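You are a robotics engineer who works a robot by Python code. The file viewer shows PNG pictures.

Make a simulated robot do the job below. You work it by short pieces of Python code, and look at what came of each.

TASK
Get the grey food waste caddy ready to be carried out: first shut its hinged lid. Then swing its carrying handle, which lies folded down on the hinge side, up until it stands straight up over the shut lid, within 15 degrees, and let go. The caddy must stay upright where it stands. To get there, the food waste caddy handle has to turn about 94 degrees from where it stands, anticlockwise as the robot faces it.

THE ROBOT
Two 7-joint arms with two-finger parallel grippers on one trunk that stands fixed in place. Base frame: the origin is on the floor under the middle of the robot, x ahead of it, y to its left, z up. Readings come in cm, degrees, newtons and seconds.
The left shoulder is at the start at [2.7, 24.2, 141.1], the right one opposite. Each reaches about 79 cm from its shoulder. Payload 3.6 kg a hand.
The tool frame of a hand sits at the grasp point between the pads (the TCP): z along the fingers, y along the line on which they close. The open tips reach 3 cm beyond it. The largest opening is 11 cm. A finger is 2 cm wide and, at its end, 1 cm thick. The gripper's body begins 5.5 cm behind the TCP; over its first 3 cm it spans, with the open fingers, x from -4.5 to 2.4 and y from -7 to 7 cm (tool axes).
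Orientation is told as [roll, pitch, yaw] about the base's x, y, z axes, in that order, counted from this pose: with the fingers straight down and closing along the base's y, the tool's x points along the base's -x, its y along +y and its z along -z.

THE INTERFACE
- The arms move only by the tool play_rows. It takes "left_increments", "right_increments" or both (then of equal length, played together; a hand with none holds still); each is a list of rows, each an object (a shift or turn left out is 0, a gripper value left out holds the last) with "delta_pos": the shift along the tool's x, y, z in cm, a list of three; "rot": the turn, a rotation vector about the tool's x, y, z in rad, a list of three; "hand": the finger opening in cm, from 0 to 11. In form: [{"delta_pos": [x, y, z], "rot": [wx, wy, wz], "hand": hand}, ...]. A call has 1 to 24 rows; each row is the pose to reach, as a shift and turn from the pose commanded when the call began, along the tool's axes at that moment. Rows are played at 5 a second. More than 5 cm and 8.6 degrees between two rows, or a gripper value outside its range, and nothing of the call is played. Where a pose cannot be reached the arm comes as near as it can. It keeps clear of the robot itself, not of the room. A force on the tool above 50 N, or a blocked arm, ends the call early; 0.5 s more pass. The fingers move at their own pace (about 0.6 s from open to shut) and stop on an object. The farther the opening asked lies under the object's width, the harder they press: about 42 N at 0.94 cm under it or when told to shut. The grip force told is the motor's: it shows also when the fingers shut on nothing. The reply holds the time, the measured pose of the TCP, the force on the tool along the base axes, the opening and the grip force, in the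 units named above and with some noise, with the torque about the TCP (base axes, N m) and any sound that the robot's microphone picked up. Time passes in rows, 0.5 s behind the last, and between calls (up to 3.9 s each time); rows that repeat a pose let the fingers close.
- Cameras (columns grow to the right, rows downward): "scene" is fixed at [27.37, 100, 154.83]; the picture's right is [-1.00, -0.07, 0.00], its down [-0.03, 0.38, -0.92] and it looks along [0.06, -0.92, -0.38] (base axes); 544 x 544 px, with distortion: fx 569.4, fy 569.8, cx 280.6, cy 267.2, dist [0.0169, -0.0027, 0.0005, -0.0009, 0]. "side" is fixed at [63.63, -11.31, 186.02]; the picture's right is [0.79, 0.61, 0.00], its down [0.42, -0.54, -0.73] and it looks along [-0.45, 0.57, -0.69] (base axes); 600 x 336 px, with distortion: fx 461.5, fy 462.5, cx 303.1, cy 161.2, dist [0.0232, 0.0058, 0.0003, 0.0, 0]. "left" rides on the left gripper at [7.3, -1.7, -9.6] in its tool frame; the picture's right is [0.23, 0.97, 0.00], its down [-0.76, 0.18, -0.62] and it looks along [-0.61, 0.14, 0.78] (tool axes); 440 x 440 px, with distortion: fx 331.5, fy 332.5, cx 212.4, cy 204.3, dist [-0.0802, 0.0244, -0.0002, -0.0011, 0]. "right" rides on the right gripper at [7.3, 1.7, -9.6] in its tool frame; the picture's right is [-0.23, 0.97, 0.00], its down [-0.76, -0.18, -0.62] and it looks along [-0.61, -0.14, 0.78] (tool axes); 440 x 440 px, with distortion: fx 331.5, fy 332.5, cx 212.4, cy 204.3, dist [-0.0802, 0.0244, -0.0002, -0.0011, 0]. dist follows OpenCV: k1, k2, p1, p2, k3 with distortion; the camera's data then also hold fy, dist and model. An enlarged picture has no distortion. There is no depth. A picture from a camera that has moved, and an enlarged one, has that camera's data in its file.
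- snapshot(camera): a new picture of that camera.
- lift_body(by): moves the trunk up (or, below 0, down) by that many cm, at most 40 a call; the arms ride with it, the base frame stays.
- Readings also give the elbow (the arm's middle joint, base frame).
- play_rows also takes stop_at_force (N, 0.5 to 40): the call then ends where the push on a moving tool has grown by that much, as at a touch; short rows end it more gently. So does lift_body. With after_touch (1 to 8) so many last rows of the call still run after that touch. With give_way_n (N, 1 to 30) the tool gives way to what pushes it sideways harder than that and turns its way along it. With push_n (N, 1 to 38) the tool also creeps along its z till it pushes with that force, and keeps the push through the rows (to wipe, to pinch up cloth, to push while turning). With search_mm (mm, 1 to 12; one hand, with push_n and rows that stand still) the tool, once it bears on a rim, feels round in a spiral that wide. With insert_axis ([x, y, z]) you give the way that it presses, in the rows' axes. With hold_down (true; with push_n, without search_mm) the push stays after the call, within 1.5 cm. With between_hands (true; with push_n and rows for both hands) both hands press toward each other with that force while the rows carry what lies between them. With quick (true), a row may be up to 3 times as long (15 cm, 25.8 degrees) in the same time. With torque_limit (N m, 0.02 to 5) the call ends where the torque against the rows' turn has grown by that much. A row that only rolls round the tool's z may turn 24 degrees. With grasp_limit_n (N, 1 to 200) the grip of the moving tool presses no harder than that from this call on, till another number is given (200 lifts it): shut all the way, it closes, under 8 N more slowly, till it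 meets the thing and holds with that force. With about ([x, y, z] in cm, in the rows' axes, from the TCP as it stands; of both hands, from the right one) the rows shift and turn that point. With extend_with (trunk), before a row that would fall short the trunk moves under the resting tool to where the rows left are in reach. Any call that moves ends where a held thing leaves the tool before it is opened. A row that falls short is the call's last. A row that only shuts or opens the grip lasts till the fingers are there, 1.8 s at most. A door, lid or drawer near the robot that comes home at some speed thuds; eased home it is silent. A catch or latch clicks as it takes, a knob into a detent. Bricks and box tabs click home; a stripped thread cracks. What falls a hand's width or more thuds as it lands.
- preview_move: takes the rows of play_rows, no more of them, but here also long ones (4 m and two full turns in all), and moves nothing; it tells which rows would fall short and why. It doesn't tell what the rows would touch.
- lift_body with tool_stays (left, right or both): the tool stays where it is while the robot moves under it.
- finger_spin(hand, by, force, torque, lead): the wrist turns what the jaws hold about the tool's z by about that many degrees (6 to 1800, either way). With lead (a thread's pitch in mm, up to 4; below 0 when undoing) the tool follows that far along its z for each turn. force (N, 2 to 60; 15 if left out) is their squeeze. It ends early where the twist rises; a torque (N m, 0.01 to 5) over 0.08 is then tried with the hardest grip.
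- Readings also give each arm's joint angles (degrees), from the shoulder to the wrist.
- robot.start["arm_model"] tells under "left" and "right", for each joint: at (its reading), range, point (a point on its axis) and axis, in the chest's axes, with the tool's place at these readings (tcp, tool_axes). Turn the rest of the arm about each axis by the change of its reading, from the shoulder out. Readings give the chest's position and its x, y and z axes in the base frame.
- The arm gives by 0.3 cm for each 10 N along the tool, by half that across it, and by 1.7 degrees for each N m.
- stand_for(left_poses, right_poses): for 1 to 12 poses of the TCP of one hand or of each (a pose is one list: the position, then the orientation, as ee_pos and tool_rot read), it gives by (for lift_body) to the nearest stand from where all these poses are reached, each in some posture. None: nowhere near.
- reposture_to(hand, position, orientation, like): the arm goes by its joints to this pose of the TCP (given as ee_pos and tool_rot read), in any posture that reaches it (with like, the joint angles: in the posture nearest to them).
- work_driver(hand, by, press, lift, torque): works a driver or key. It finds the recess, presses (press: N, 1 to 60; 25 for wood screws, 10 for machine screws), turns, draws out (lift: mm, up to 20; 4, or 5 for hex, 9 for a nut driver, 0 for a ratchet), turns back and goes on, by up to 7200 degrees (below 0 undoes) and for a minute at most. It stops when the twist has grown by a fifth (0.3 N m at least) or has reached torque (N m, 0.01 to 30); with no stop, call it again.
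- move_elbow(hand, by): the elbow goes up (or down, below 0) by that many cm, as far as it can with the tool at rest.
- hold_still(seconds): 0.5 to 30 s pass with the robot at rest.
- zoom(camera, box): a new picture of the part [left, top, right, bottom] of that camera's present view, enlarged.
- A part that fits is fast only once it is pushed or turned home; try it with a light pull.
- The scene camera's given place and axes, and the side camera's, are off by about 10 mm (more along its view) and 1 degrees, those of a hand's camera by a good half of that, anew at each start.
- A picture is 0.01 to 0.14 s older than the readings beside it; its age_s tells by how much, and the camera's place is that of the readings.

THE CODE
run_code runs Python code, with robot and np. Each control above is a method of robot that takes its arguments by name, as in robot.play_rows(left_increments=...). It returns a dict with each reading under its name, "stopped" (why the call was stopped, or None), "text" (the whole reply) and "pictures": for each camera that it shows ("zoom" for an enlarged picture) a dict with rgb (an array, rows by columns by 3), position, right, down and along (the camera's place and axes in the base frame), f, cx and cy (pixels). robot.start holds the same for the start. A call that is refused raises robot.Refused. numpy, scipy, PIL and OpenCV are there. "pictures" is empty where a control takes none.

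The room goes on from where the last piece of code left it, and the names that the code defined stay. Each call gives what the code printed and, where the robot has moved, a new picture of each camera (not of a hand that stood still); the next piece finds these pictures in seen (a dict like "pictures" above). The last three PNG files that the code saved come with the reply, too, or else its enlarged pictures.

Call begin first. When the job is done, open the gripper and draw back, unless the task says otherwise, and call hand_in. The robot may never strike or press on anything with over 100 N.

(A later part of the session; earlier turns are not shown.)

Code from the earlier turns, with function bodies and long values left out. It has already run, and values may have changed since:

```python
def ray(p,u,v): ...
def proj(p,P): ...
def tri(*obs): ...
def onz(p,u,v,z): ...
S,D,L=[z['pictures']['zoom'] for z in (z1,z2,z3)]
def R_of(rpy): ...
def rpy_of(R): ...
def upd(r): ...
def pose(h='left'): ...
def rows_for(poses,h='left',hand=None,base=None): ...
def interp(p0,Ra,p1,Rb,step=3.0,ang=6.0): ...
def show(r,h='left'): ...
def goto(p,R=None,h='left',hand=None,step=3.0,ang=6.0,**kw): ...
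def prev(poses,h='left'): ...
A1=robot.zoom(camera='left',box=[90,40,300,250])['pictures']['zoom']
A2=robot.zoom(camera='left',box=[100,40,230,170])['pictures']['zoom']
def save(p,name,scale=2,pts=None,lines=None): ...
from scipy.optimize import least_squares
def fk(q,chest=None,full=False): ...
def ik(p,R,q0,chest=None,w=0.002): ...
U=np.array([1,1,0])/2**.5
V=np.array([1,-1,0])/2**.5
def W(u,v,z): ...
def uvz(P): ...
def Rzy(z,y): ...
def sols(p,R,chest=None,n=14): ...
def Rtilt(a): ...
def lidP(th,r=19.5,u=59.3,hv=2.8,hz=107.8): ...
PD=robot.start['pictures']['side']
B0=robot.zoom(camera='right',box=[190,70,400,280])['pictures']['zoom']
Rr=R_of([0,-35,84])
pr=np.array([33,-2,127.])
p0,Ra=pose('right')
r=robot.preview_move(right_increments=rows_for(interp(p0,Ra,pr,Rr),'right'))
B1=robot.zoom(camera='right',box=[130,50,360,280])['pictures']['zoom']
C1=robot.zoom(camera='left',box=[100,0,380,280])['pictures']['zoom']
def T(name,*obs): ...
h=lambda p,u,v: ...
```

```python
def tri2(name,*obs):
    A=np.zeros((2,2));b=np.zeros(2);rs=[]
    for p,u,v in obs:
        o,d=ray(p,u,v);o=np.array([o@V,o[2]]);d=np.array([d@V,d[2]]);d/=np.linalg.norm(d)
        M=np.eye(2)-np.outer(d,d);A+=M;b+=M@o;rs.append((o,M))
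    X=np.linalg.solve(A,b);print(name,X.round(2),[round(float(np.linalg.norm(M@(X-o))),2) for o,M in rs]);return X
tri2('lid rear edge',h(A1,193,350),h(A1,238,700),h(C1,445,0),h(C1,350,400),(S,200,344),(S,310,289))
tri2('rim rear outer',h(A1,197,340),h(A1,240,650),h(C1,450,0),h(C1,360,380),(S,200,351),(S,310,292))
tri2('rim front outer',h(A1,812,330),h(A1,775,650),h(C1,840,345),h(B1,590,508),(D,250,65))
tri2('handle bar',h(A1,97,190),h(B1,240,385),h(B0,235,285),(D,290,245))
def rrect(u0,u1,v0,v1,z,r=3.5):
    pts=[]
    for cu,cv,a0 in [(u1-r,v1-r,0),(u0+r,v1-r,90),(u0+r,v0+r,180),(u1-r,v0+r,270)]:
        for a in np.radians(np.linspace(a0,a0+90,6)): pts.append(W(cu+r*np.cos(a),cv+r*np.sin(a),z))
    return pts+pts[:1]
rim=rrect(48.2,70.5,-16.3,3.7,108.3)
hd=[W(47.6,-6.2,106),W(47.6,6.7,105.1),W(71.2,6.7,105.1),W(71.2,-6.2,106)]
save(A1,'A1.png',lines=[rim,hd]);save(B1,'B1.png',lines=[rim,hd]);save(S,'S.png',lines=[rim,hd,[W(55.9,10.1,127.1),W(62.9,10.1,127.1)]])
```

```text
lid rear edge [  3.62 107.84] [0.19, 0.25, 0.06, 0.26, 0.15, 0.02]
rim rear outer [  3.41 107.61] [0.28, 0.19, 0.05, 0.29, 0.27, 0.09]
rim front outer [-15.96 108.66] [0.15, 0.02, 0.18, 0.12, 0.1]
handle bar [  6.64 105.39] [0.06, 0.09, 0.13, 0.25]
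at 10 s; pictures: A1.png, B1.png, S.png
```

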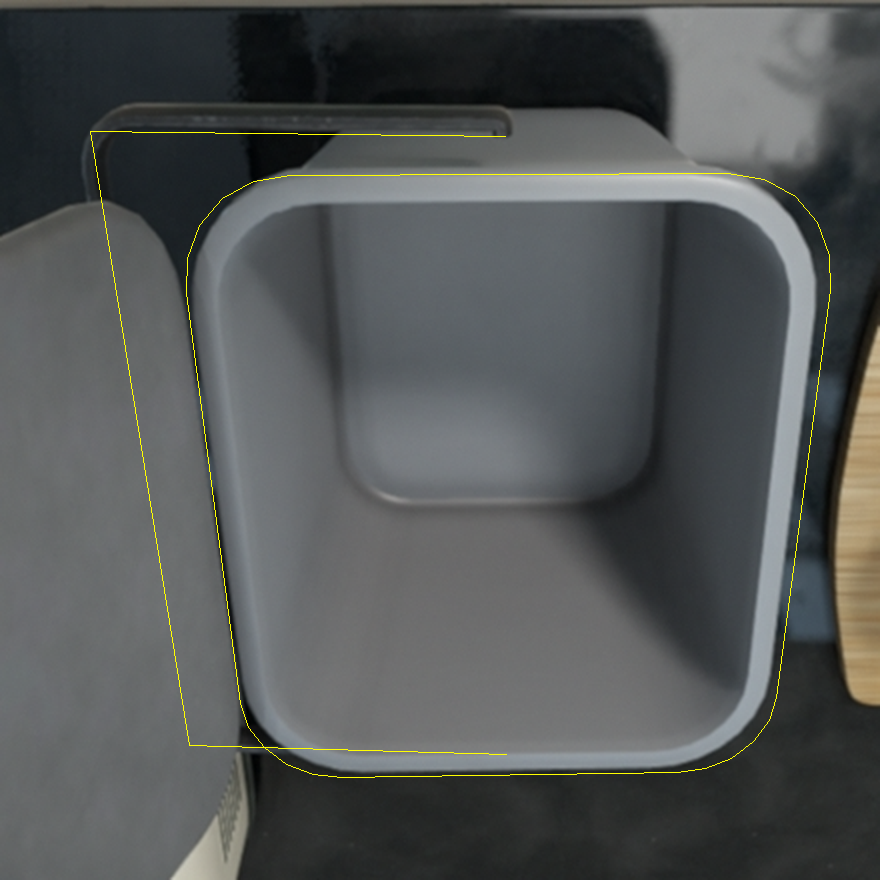

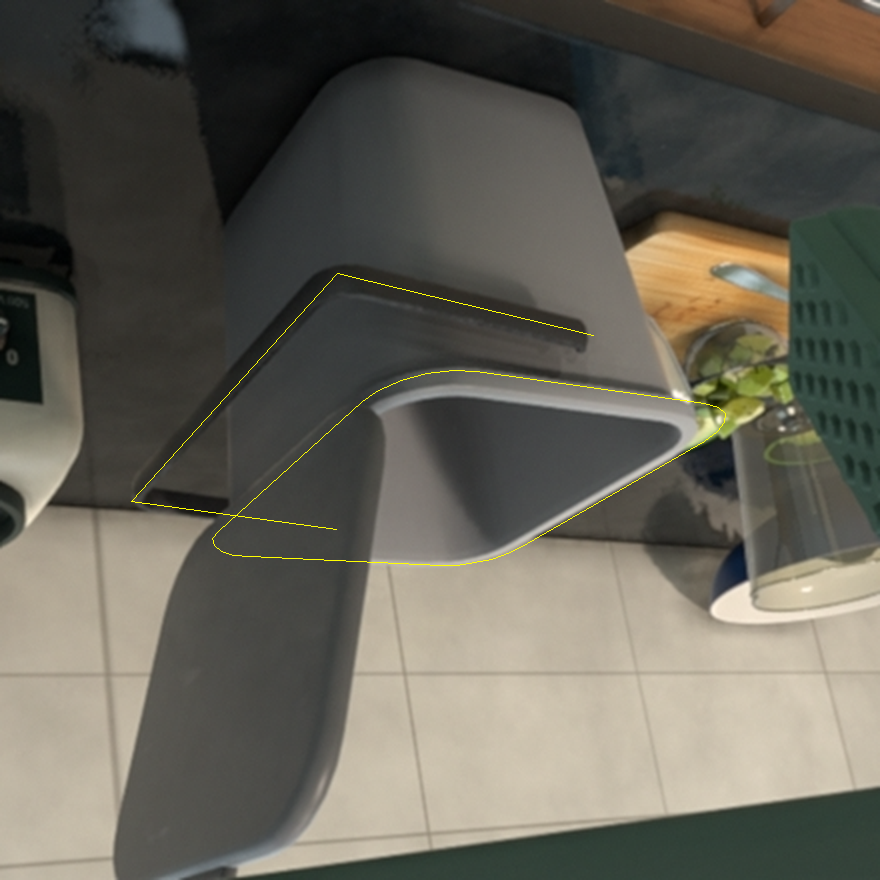

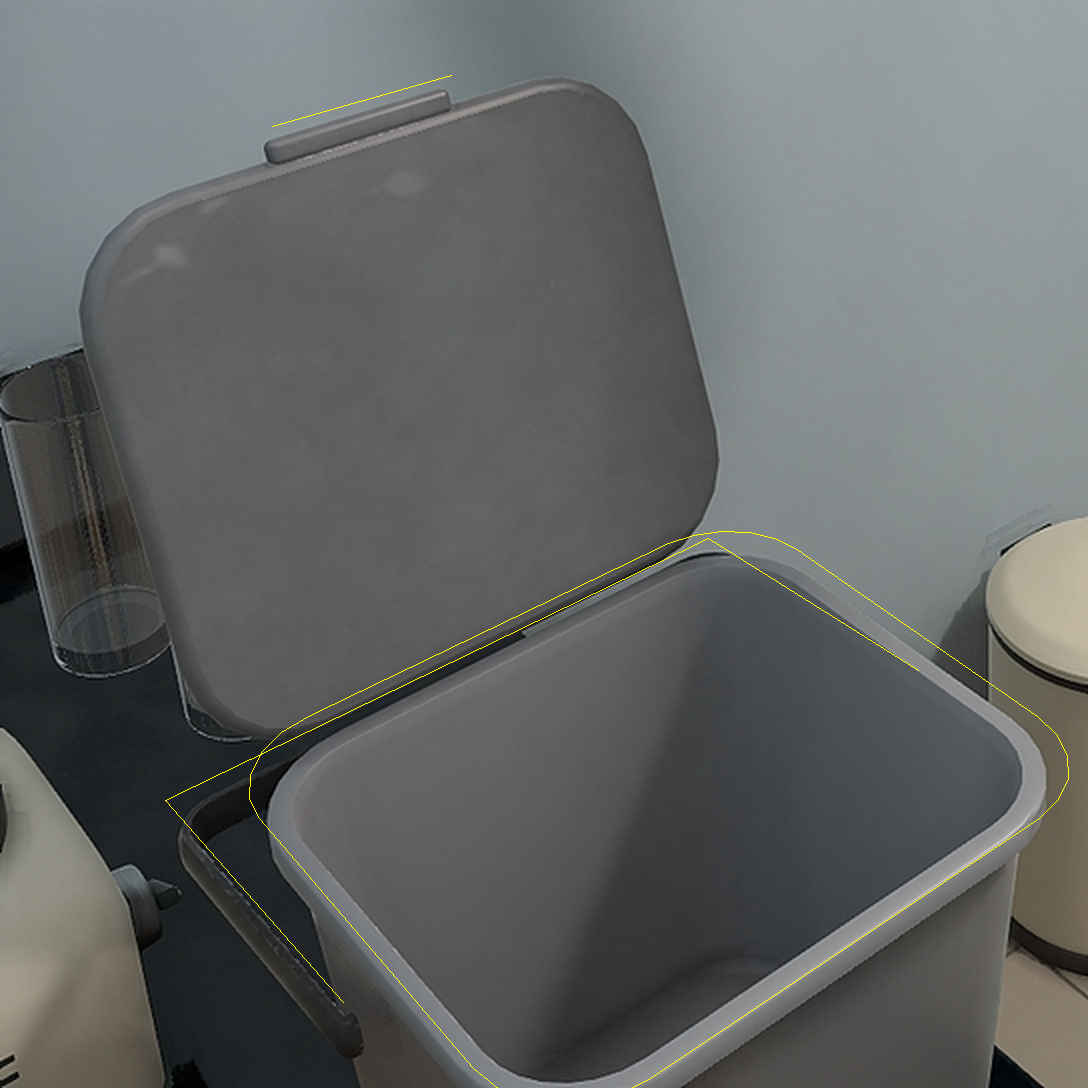

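```python
def lidP(th,r=19.5,u=59.4,hv=3.6,hz=108.2):
    t=np.radians(th); return W(u,hv-r*np.cos(t),hz+r*np.sin(t))
print(uvz(lidP(109,20.0)))
goto(lidP(109,26),Rtilt(-15),hand=4.0,step=2.0)
E1=robot.zoom(camera='left',box=[110,60,330,280])['pictures']['zoom']
save(E1,'E1.png',pts=[W(55.9,10.1,127.1),W(62.9,10.1,127.1),lidP(109,19.5),pose()[0]])
```

```text
[ 59.4   10.11 127.11]
t 12.0 stop None pos [50.56, 33.45, 132.53] rot [14.9, -0.1, 44.9] F [-0.6, 0.5, 0.7] T [0.01, -0.01, 0.01] w 3.99 gf 0.0 
   q [121.5, -21.4, 126.6, 70.2, 9.8, 98.1, 161.2] elb [29.47, 15.2, 154.65]
at 12 s; pictures: scene, left, side, E1.png
```

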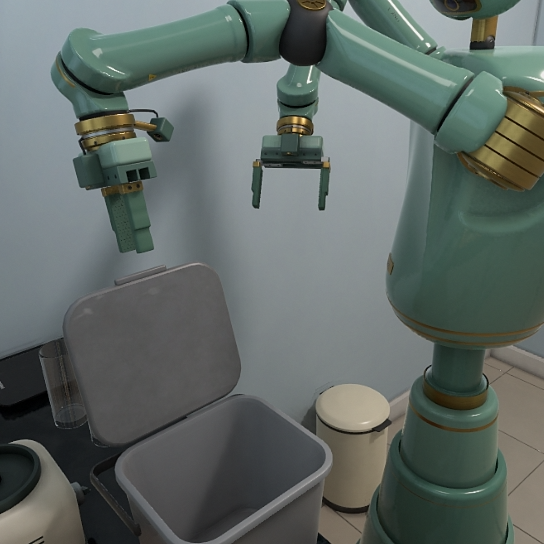

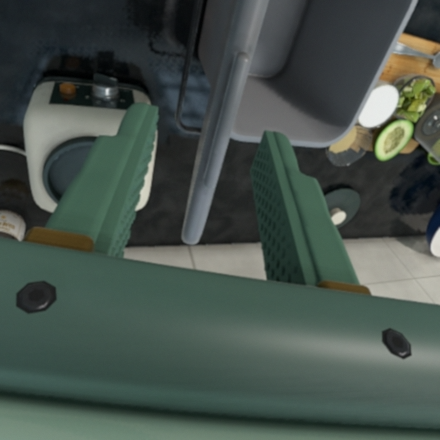

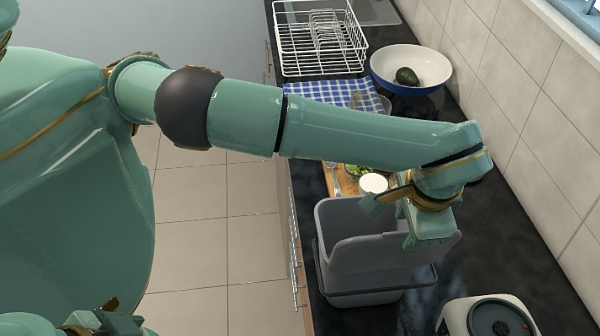

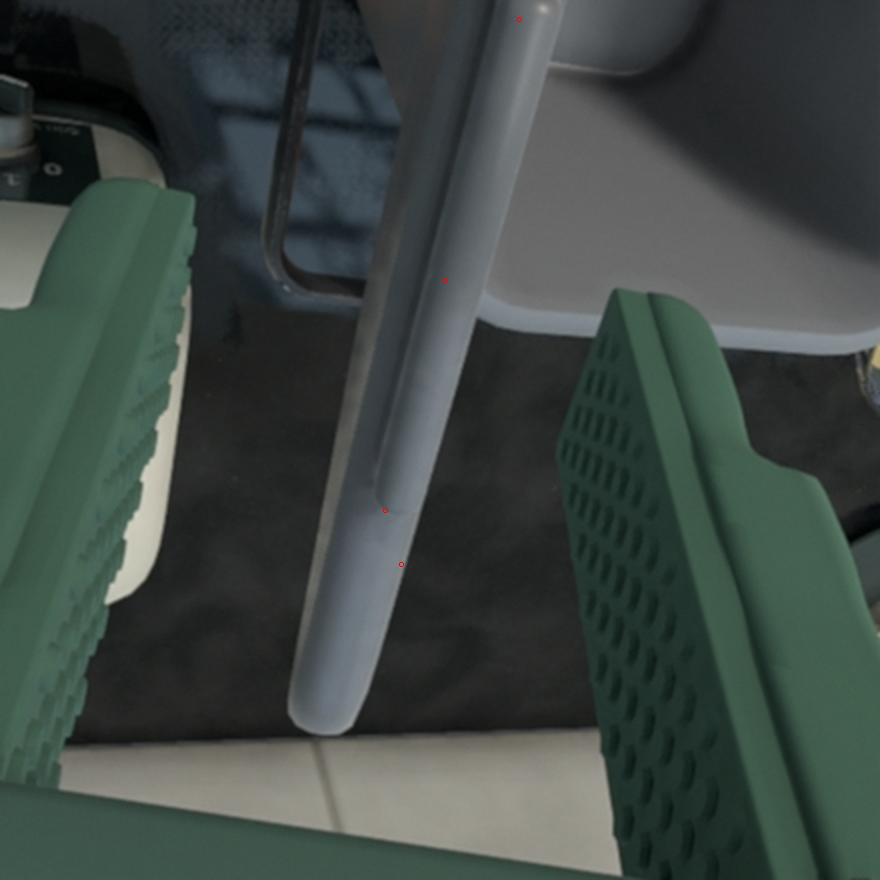

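```python
r=goto(lidP(109,19.8),Rtilt(-15),hand=4.0,step=1.5,stop_at_force=6)
if not r['stopped']:
    def tilt_for(th): return np.interp(th,[0,30,70,90,109],[55,42,15,0,-15])
    ps=[(lidP(109,19.8),Rtilt(-15))]*2+[(lidP(th,19.8),Rtilt(tilt_for(th))) for th in np.arange(107,69,-2.5)]
    prev(ps)
    r=upd(robot.play_rows(left_increments=rows_for(ps,hand=2.8),stop_at_force=8));show(r)
```

```text
t 15.5 stop None pos [49.0, 34.73, 127.25] rot [14.9, -0.1, 44.9] F [-0.3, 0.6, 0.5] T [-0.01, -0.03, 0.0] w 3.99 gf 0.0 
   q [118.6, -22.3, 127.7, 78.0, 17.2, 87.1, 162.0] elb [30.06, 14.48, 152.68]
every row is in reach
t 21.8 stop None pos [39.68, 44.35, 126.64] rot [-15.3, 0.1, 44.8] F [0.6, 0.7, 0.3] T [-0.01, 0.01, 0.0] w 2.79 gf 0.1 
   q [135.1, -0.6, 130.4, 105.2, 41.9, 69.5, 125.3] elb [26.59, 26.0, 161.52]
at 22 s; pictures: scene, left, side
```

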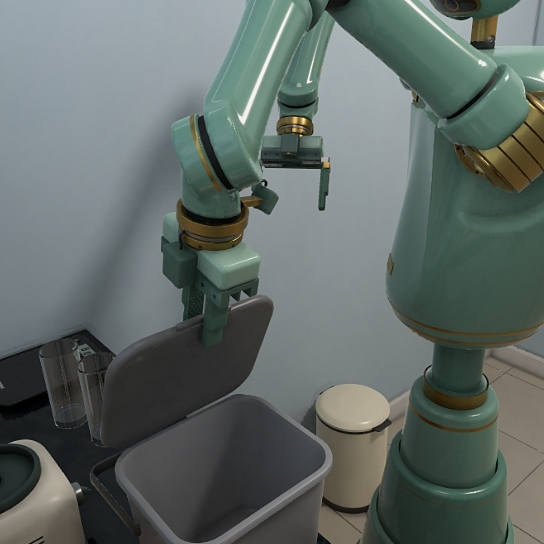

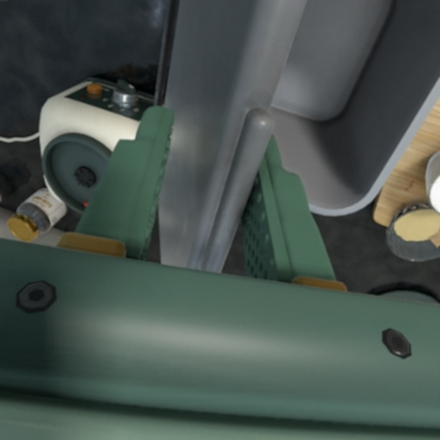

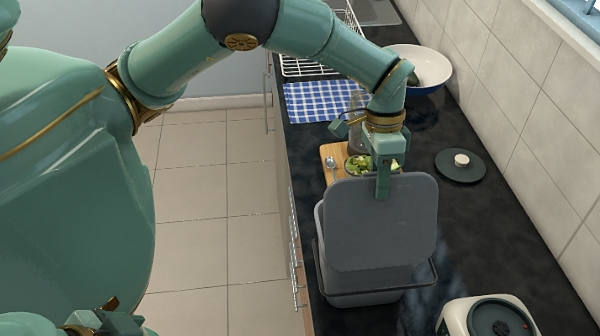

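```python
def onu(p,a,b,u):
    o,d=ray(p,a,b);return uvz(o+d*(u-o@U)/(d@U))
def intool(P):
    p,R=pose();return (R.T@(P-p)).round(2)
print('earlier',onu(E1,530/2,8/2,55.9))
x=onu(seen['left'],261,120,55.9);print(x,intool(W(*x)),np.degrees(np.arctan2(x[2]-108.2,3.6-x[1])),np.hypot(x[2]-108.2,3.6-x[1]))
F1=robot.zoom(camera='right',box=[170,120,350,300])['pictures']['zoom']
F2=robot.zoom(camera='scene',box=[150,270,270,390])['pictures']['zoom']
```

```text
earlier [ 55.9    9.78 126.58]
[ 55.9   -3.99 126.93] [ 3.52  0.58 -0.45] 67.9406217343338 20.20942849266154
at 22 s; pictures: 033_zoom.png, 034_zoom.png
```

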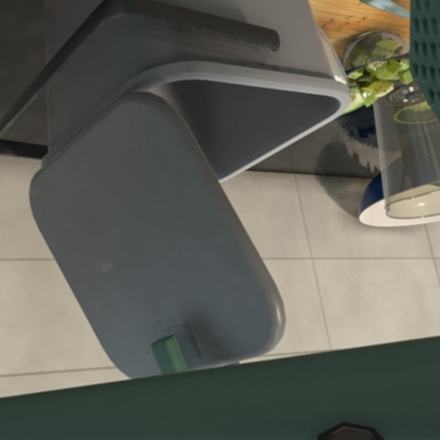

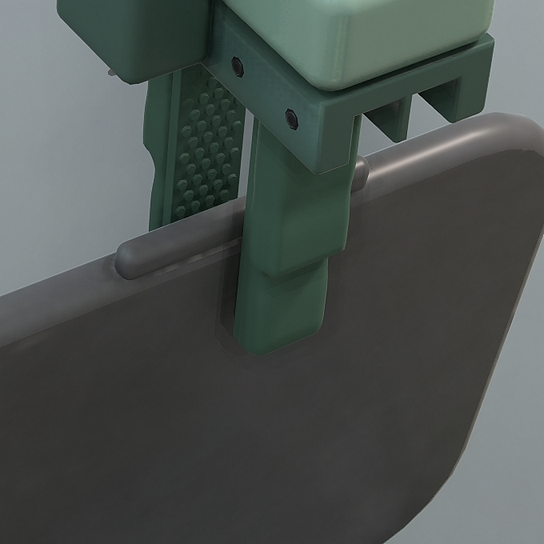

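```python
T('jug rim near',h(B1,752,603),(PD,352,110))
T('jug rim ctr',h(B1,845,585),(PD,369,104))
def tilt_for(th): return np.interp(th,[0,25,70,90,109],[58,50,15,0,-15])
ps=[(lidP(th,20.2,hv=3.4),Rtilt(tilt_for(th))) for th in np.arange(67.5,24,-2.5)]
r=prev(ps)
if 'every row is in reach' in r['text']:
    r=upd(robot.play_rows(left_increments=rows_for(ps,hand=2.8),stop_at_force=8));show(r)
```

```text
jug rim near [ 62.31 -34.17 114.72] [3.8, 3.8]
jug rim ctr [ 68.43 -47.81 109.43] [0.52, 0.52]
every row is in reach
t 29.2 stop None pos [31.44, 52.43, 116.92] rot [-50.1, -0.1, 45.2] F [0.0, 0.2, -0.2] T [0.0, 0.01, 0.0] w 2.79 gf 0.5 
   q [140.9, 49.1, 133.0, 96.6, 38.8, 75.3, 92.1] elb [16.17, 49.48, 154.22]
at 29 s; pictures: scene, left, side
```

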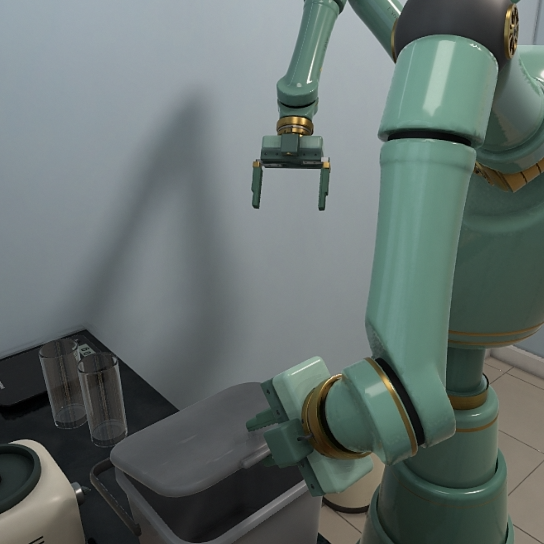

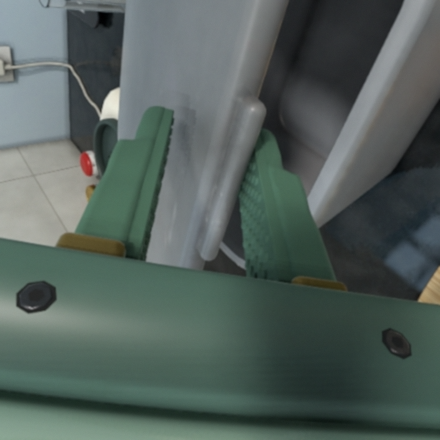

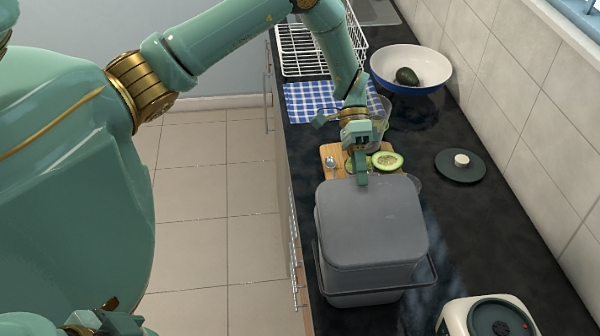

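```python
G1=robot.zoom(camera='left',box=[150,60,370,280])['pictures']['zoom']
G2=robot.zoom(camera='right',box=[190,100,350,260])['pictures']['zoom']
for (a,b,u) in [(256,106,56.1),(210,254,62.7)]:
    x=onu(seen['left'],a,b,u);print(x,intool(W(*x)),np.degrees(np.arctan2(x[2]-108.2,3.4-x[1])),np.hypot(x[2]-108.2,3.4-x[1]))
p,R=pose()
tip=[p+R@np.array([x,y,3.0]) for x in (-1,1) for y in (-1.4,1.4)]
print([uvz(t) for t in tip])
rim=rrect(48.3,70.4,-15.9,3.45,108.3)
save(G1,'G1.png',pts=tip,lines=[rim]);save(G2,'G2.png',pts=tip,lines=[rim])
```

```text
[ 56.1  -14.27 115.11] [3.21 1.02 1.59] 21.3583952572554 18.97305984811095
[ 62.7  -14.98 115.9 ] [-3.39  0.87  0.56] 22.73044880577388 19.927729424096466
[array([ 60.32, -11.65, 116.07]), array([ 60.32, -13.44, 113.92]), array([ 58.32, -11.64, 116.07]), array([ 58.32, -13.44, 113.92])]
at 29 s; pictures: G1.png, G2.png
```

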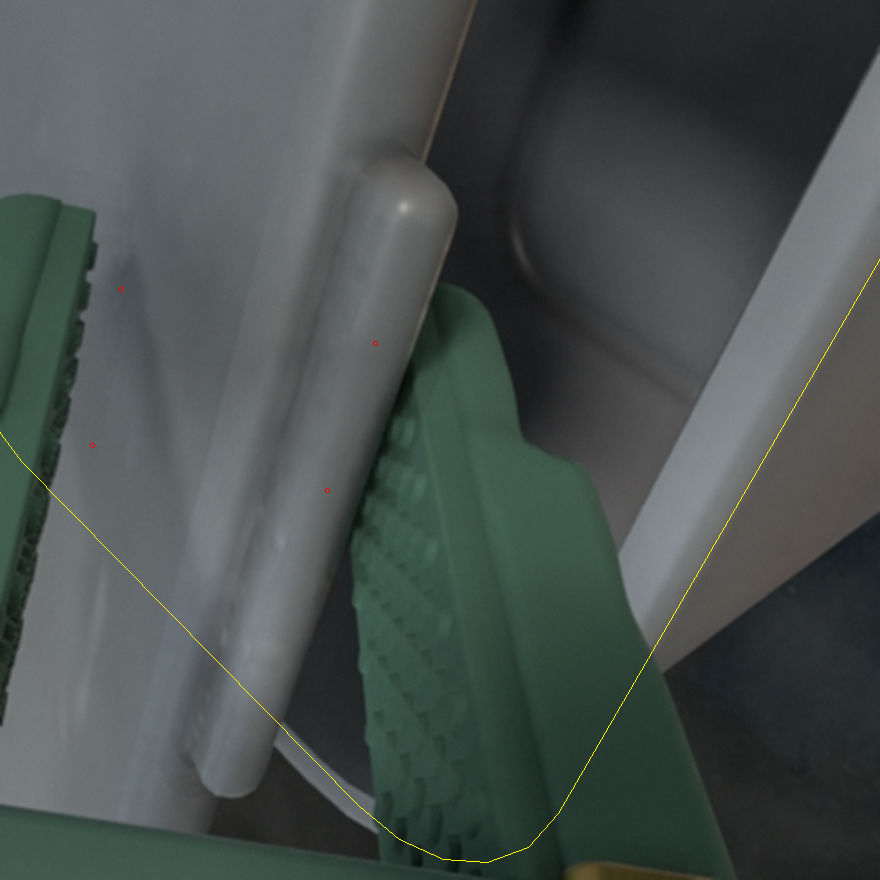

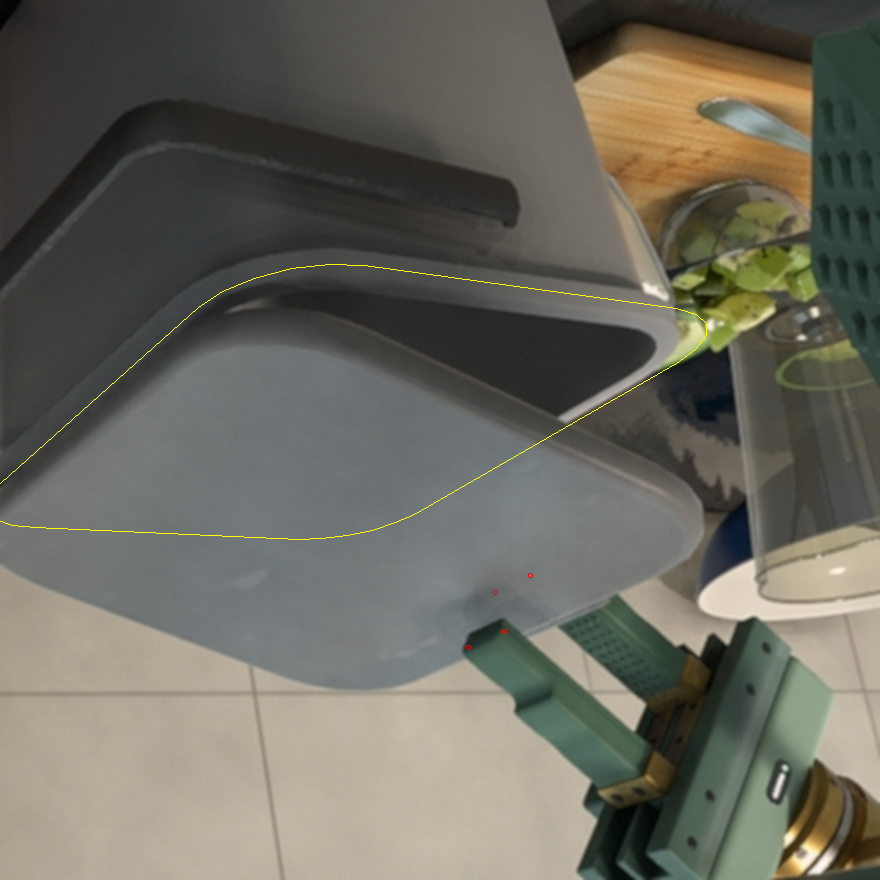

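```python
camR=np.array([[0.2281,0.9737,0.0],[-0.7616,0.178,-0.623],[-0.6065,0.1426,0.7821]])
p,R=pose();PL=seen['left']
c_nom=R.T@(PL['position']-p);camR=np.stack([R.T@PL[k] for k in('right','down','along')]);print(c_nom,camR)
obs=[((1,-5.515,3),(63,87)),((1,5.515,3),(347,150)),((-1,5.515,3),(328,188)),((1,-2,3),(158.4,108.4)),((1,2,3),(263.6,132.1)),((-1,2,3),(249,172)),((1,-1.4,3),(173.4,112.1))]
def camt(dc): 
    d=dict(PL);d['position']=c_nom+dc;d['right'],d['down'],d['along']=camR;return d
f=lambda dc:np.concatenate([proj(camt(dc),np.array(P,float))[0]-uv for P,uv in obs])
s=least_squares(f,np.zeros(3));print('offset tool',s.x.round(2),'cam axes',(camR@s.x).round(2),s.fun.round(1))
dc=s.x
# tab ends: same y,z, 6.5 apart in x
for name,d in(('nom',np.zeros(3)),('fit',dc)):
    g=lambda x:np.concatenate([proj(camt(d),np.array([x[0]+3.3,x[1],x[2]]))[0]-(251,110),proj(camt(d),np.array([x[0]-3.3,x[1],x[2]]))[0]-(207,252)])
    s2=least_squares(g,np.zeros(3));print(name,s2.x.round(2),s2.fun.round(1),uvz(p+R@s2.x))
```

```text
[ 7.26246481 -1.51436287 -9.55791347] [[ 0.2258155   0.97413746 -0.00205363]
 [-0.76097868  0.17505432 -0.62478455]
 [-0.60832042  0.1426369   0.78078865]]
offset tool [-1.2   0.3   1.01] cam axes [0.02 0.34 1.56] [-1.6  0.9 -0.  -0.5 -2.1  1.   1.  -0.4  0.4 -1.5 -0.2  1.5  2.3 -0.7]
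nom [0.18 0.65 0.39] [ 0.4  0.1 -0.6 -0.2] [ 59.12 -14.95 116.17]
fit [-1.02  0.95  1.4 ] [ 0.4  0.1 -0.6 -0.2] [ 60.33 -14.38 115.3 ]
at 29 s; pictures: none, as the robot has not moved
```

```python
ps=[(lidP(th,20.3,hv=3.4),Rtilt(np.interp(th,[13,25],[55,50]))) for th in np.arange(23.5,12.9,-1.5)]
r=prev(ps)
if 'every row is in reach' in r['text']:
    r=upd(robot.play_rows(left_increments=rows_for(ps,hand=2.8),stop_at_force=4));show(r)
H1=robot.zoom(camera='left',box=[150,60,370,280])['pictures']['zoom']
H2=robot.zoom(camera='scene',box=[200,444,300,544])['pictures']['zoom']
save(H1,'H1.png');save(H2,'H2.png',scale=1)
```

```text
every row is in reach
t 31.3 stop None pos [30.31, 53.6, 112.64] rot [-54.5, 0.1, 44.9] F [-0.6, -0.8, -0.4] T [0.0, 0.01, -0.02] w 2.79 gf 0.4 
   q [134.1, 59.4, 139.9, 88.2, 35.0, 78.0, 89.9] elb [14.28, 51.98, 149.4]
at 31 s; pictures: scene, left, side, H1.png, H2.png
```

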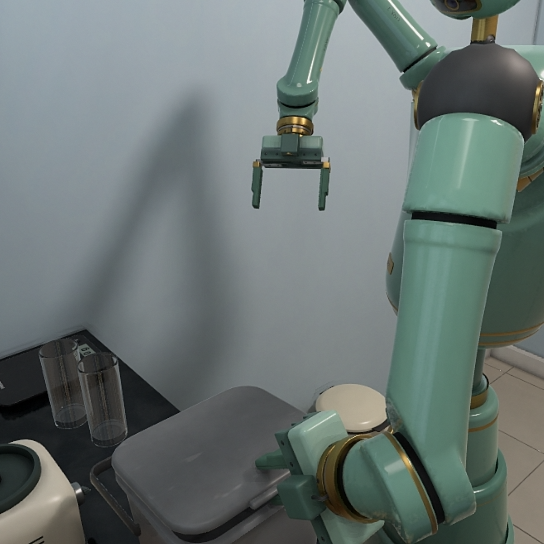

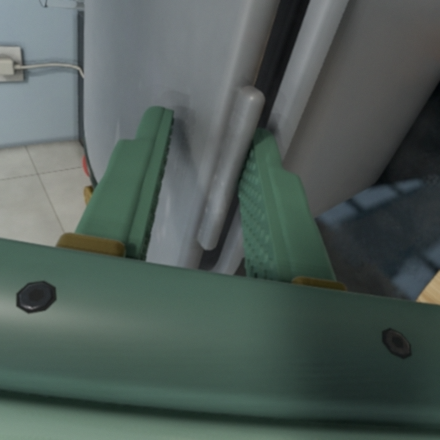

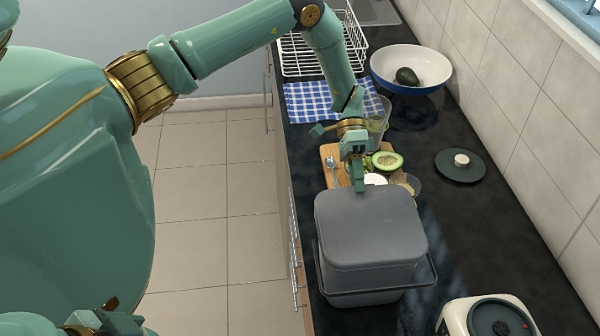

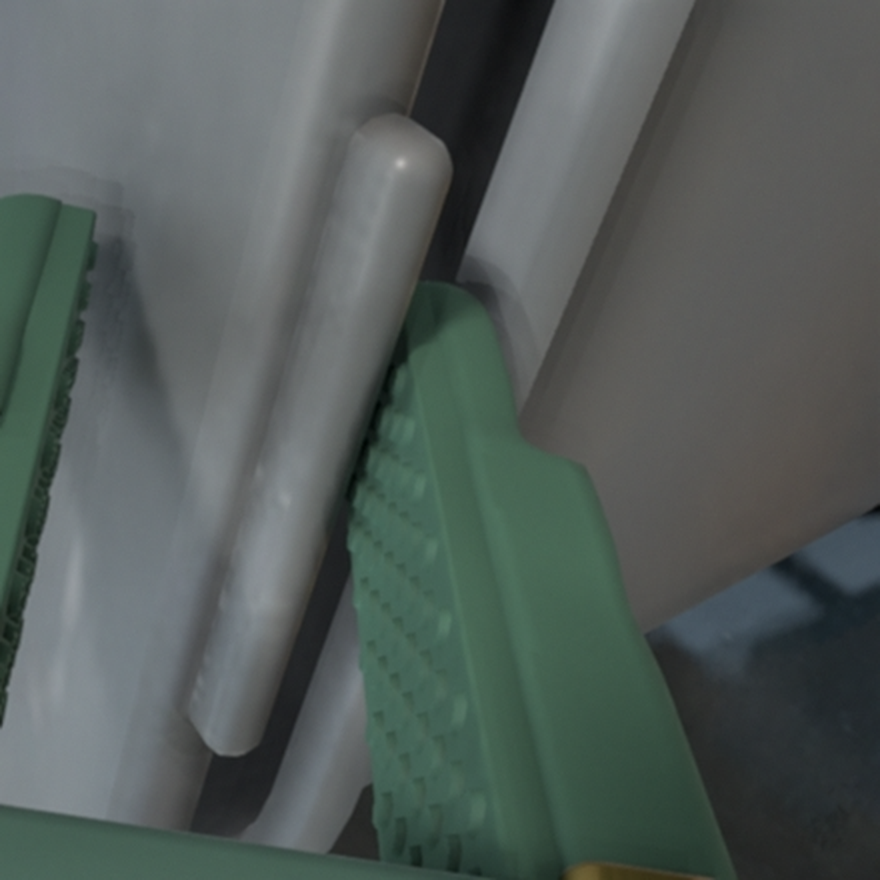

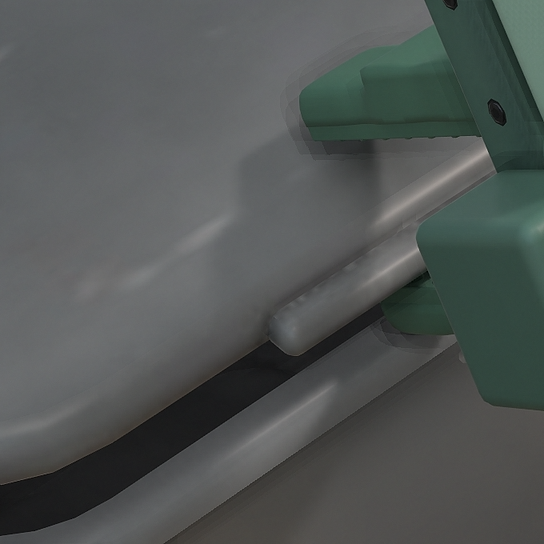

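```python
g=lambda x:np.concatenate([proj(camt(dc),np.array([x[0]+3.3,x[1],x[2]]))[0]-(249,100),proj(camt(dc),np.array([x[0]-3.3,x[1],x[2]]))[0]-(206.5,242)])
s2=least_squares(g,np.zeros(3));print(s2.x.round(2),s2.fun.round(1))
p,R=pose()
ps=[(p+W(0,-0.7*k/5,-0.2*k/5),R) for k in range(1,6)]
r=upd(robot.play_rows(left_increments=rows_for(ps,hand=2.8),stop_at_force=3));show(r)
H1=robot.zoom(camera='left',box=[150,60,370,280])['pictures']['zoom']
H2=robot.zoom(camera='scene',box=[200,444,300,544])['pictures']['zoom']
save(H1,'H1.png');save(H2,'H2.png',scale=1)
```

```text
[-0.88  0.88  1.87] [ 0.4  0.1 -0.6 -0.2]
t 32.6 stop None pos [29.74, 54.08, 112.45] rot [-54.3, 0.1, 44.9] F [-0.3, 0.1, -0.9] T [-0.01, 0.0, -0.01] w 2.79 gf 0.6 
   q [134.1, 60.1, 139.3, 87.6, 34.3, 78.7, 89.5] elb [14.57, 52.2, 149.14]
at 33 s; pictures: scene, left, side, H1.png, H2.png
```

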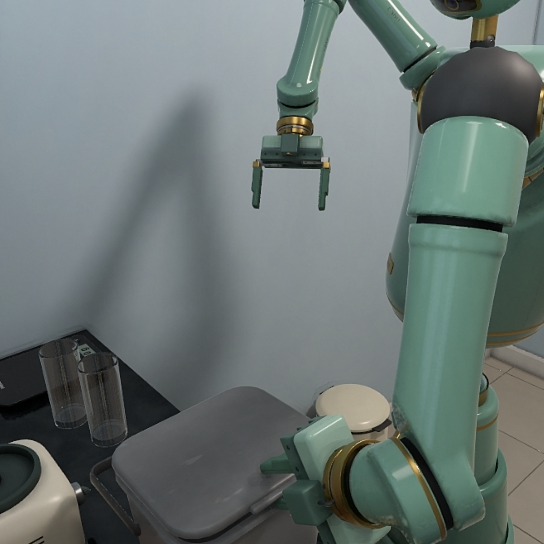

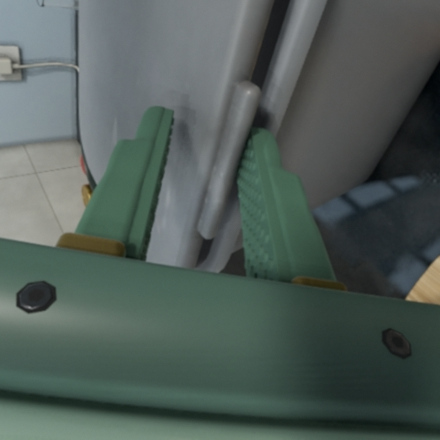

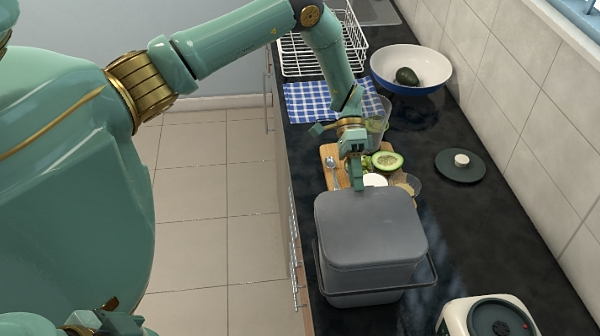

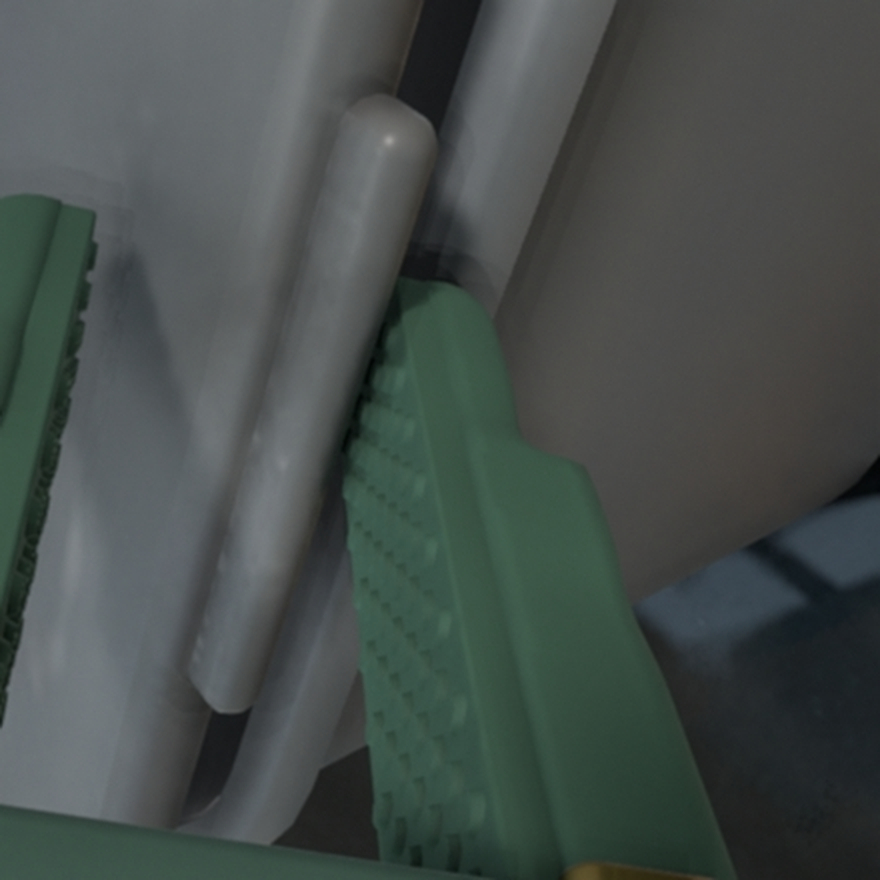

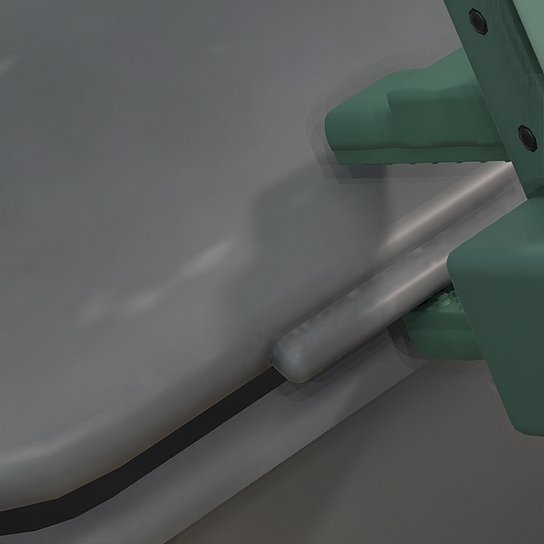

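```python
p,R=pose()
ps=[(p+W(0,a,b),R) for a,b in [(-0.12,-0.1),(-0.22,-0.25),(-0.3,-0.45),(-0.35,-0.7),(-0.45,-0.9),(-0.6,-1.05),(-0.9,-1.1),(-1.3,-1.1),(-2,-1.0)]]
r=upd(robot.play_rows(left_increments=rows_for(ps,hand=2.8),stop_at_force=3));show(r);print(r['text'])
H1=robot.zoom(camera='left',box=[150,60,370,280])['pictures']['zoom']
H2=robot.zoom(camera='scene',box=[200,444,300,544])['pictures']['zoom']
save(H1,'H1.png');save(H2,'H2.png',scale=1)
```

```text
t 34.9 stop None pos [28.41, 55.52, 111.47] rot [-54.5, 0.0, 44.9] F [0.1, -0.1, 0.3] T [0.0, 0.02, 0.05] w 2.8 gf 0.1 
   q [134.3, 63.5, 139.0, 84.2, 30.9, 80.0, 89.8] elb [13.23, 52.87, 147.69]
t: 34.9
left_ee_pos: [28.41, 55.52, 111.47]
left_tool_rot: [-54.5, 0.0, 44.9]
left_force: [0.1, -0.1, 0.3]
left_torque: [0.0, 0.02, 0.05]
left_gripper_width: 2.8
left_finger_force: 0.1
left_joint angles: [134.3, 63.5, 139.0, 84.2, 30.9, 80.0, 89.8]
left_elbow: [13.23, 52.87, 147.69]
right_ee_pos: [32.85, -1.8, 127.35]
right_tool_rot: [0.2, -35.1, 83.6]
right_force: [0.0, 1.0, -0.3]
right_torque: [-0.03, -0.02, 0.01]
right_gripper_width: 10.96
right_finger_force: 0.1
right_joint angles: [146.1, 11.7, -146.8, 128.7, -151.1, -11.6, -86.6]
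right_elbow: [22.71, -28.88, 165.05]
left joints allow a turn about the tool's z of: [280.0, -140.0]
trunk travel left (down, up): [-52.5, 23.8]
chest position: [0.71, -0.01, 141.03]
chest axes: [[0.9998, 0.0, -0.0208], [0.0, 1.0, -0.0004], [0.0208, 0.0003, 0.9998]]
at 35 s; pictures: scene, left, side, H1.png, H2.png
```

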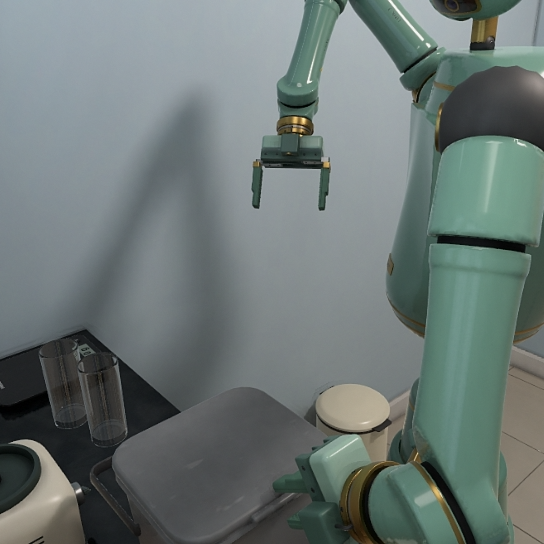

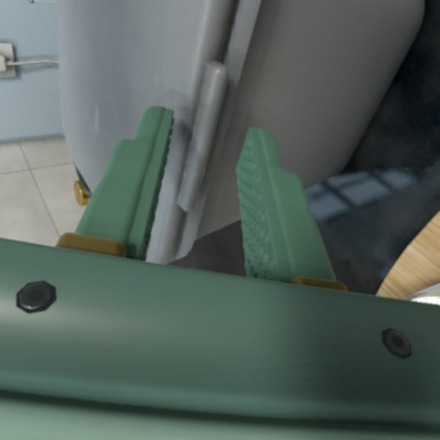

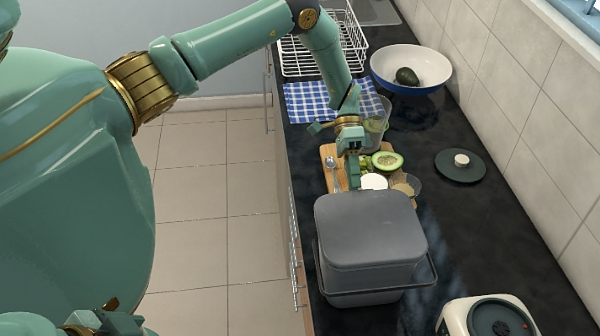

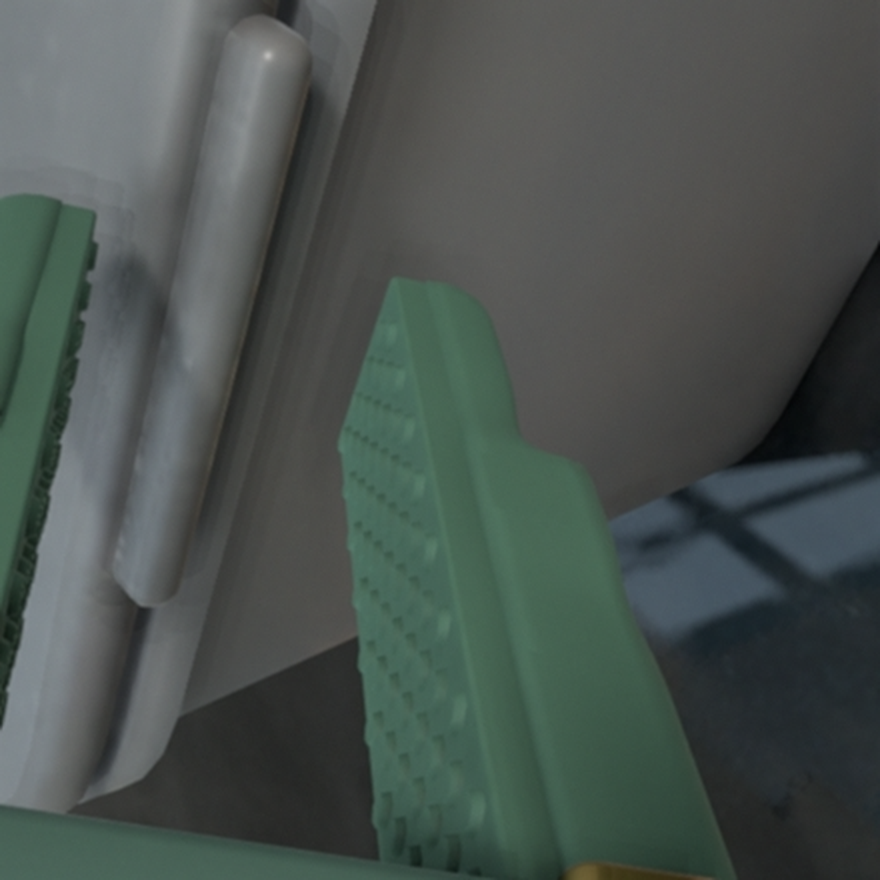

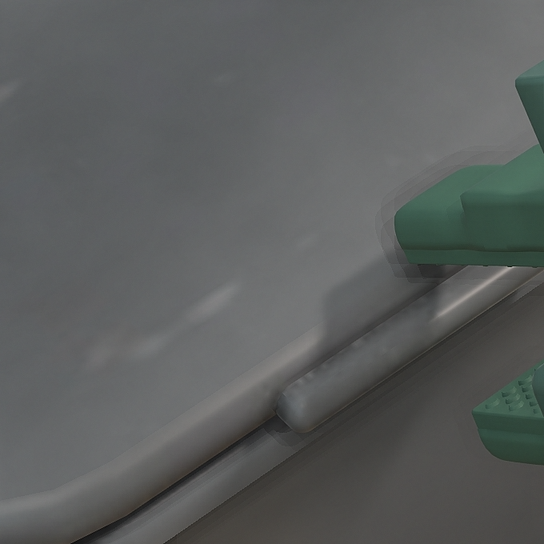

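```python
p,R=pose()
goto(p+W(0,-1.5,2.0),R,step=1.0)
goto(W(59.4,-17,119),Rtilt(35),step=2)
goto(W(59.4,-11.5,116),Rtilt(0),step=2,hand=0.0)
p,R=pose()
ps=[(p+W(0,0,-0.3*k),R) for k in range(1,21)]
r=upd(robot.play_rows(left_increments=rows_for(ps),stop_at_force=6));show(r);print(r['text'])
```

```text
t 35.8 stop None pos [27.49, 56.65, 113.49] rot [-54.5, 0.1, 45.0] F [0.3, -0.5, -0.9] T [0.01, 0.0, -0.05] w 2.8 gf 0.0 
   q [137.7, 61.5, 133.0, 84.5, 29.9, 84.6, 88.2] elb [13.07, 52.27, 149.16]
t 37.1 stop None pos [29.66, 53.99, 118.9] rot [-35.5, 0.1, 45.3] F [0.0, 0.7, -0.4] T [-0.03, -0.02, -0.01] w 2.8 gf 0.0 
   q [138.8, 35.8, 125.9, 100.9, 41.3, 72.7, 95.8] elb [20.23, 44.19, 157.4]
t 39.4 stop None pos [33.98, 50.12, 116.1] rot [0.2, 0.1, 45.0] F [0.3, 0.0, 0.8] T [0.0, 0.02, 0.0] w 0.0 gf 32.1 
   q [118.4, 3.0, 128.7, 105.4, 52.0, 55.3, 120.9] elb [31.04, 28.02, 153.78]
t 42.3 stop stopped in row 12 (left hand): the force on the tool changed by as much as was asked; the commanded pose now lies on the row's line, as far along as the tool got pos [33.98, 50.16, 113.07] rot [0.2, 0.0, 45.0] F [-0.1, 0.3, 2.3] T [0.02, 0.01, -0.05] w 0.0 gf 33.0 
   q [115.5, 4.9, 131.5, 104.0, 55.6, 51.8, 120.5] elb [31.61, 29.0, 152.25]
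t: 42.3
left_ee_pos: [33.98, 50.16, 113.07]
left_tool_rot: [0.2, 0.0, 45.0]
left_force: [-0.1, 0.3, 2.3]
left_torque: [0.02, 0.01, -0.05]
left_gripper_width: 0.0
left_finger_force: 33.0
left_joint angles: [115.5, 4.9, 131.5, 104.0, 55.6, 51.8, 120.5]
left_elbow: [31.61, 29.0, 152.25]
right_ee_pos: [33.08, -1.95, 127.17]
right_tool_rot: [0.2, -35.1, 83.8]
right_force: [-1.0, -1.2, -1.6]
right_torque: [0.03, 0.0, -0.01]
right_gripper_width: 10.96
right_finger_force: 0.1
right_joint angles: [146.2, 11.7, -146.8, 128.7, -151.1, -11.7, -86.6]
right_elbow: [22.71, -28.88, 165.05]
left joints allow a turn about the tool's z of: [320.0, -60.0]
trunk travel left (down, up): [-52.4, 23.9]
chest position: [0.73, -0.01, 141.06]
chest axes: [[0.9998, 0.0, -0.0211], [0.0, 1.0, 0.0], [0.0211, 0.0, 0.9998]]
stopped in row 12 (left hand): the force on the tool changed by as much as was asked; the commanded pose now lies on the row's line, as far along as the tool got
at 42 s; pictures: scene, left, side
```

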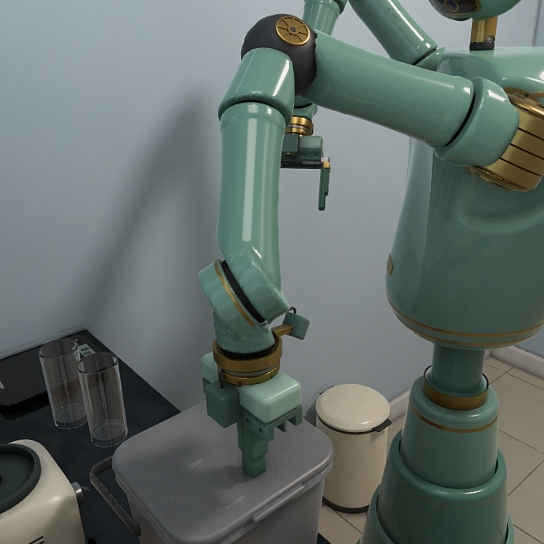

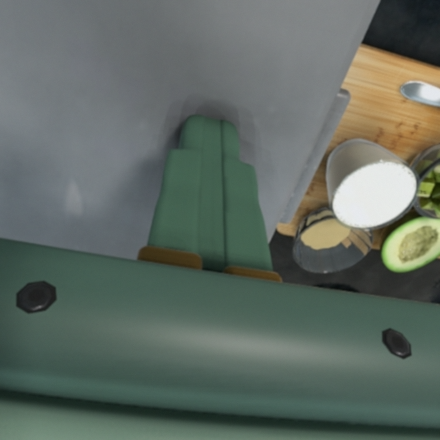

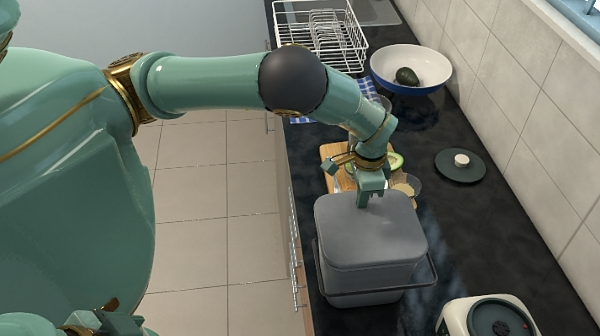

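```python
p,R=pose()
ps=[(p+W(0,0,-0.06*k),R) for k in range(1,7)]+[(p+W(0,0,-0.36),R)]*3
r=upd(robot.play_rows(left_increments=rows_for(ps),stop_at_force=10));show(r)
J1=robot.zoom(camera='right',box=[190,100,350,260])['pictures']['zoom']
J3=robot.zoom(camera='scene',box=[230,444,330,544])['pictures']['zoom']
goto(p+W(0,0,6),R,step=1.5)
J4=robot.zoom(camera='scene',box=[230,444,330,544])['pictures']['zoom']
save(J1,'J1.png',pts=[p+W(0,0,-3)]);save(J3,'J3.png',scale=1);save(J4,'J4.png',scale=1)
```

```text
t 44.4 stop stopped in row 8 (left hand): the force on the tool changed by as much as was asked; the commanded pose now lies on the row's line, as far along as the tool got pos [33.99, 50.24, 113.19] rot [0.2, 0.0, 45.0] F [-0.3, -0.2, 0.9] T [-0.01, -0.04, 0.0] w 0.0 gf 32.3 
   q [115.3, 5.0, 131.4, 103.7, 55.6, 52.1, 120.4] elb [31.54, 29.0, 151.93]
t 45.8 stop None pos [34.06, 50.21, 118.8] rot [0.2, 0.1, 45.0] F [1.0, -0.3, -0.1] T [-0.01, -0.01, 0.01] w 0.0 gf 32.4 
   q [121.8, 1.6, 126.5, 106.1, 47.4, 58.1, 122.2] elb [30.56, 27.54, 155.57]
at 46 s; pictures: scene, left, side, J1.png, J3.png, J4.png
```

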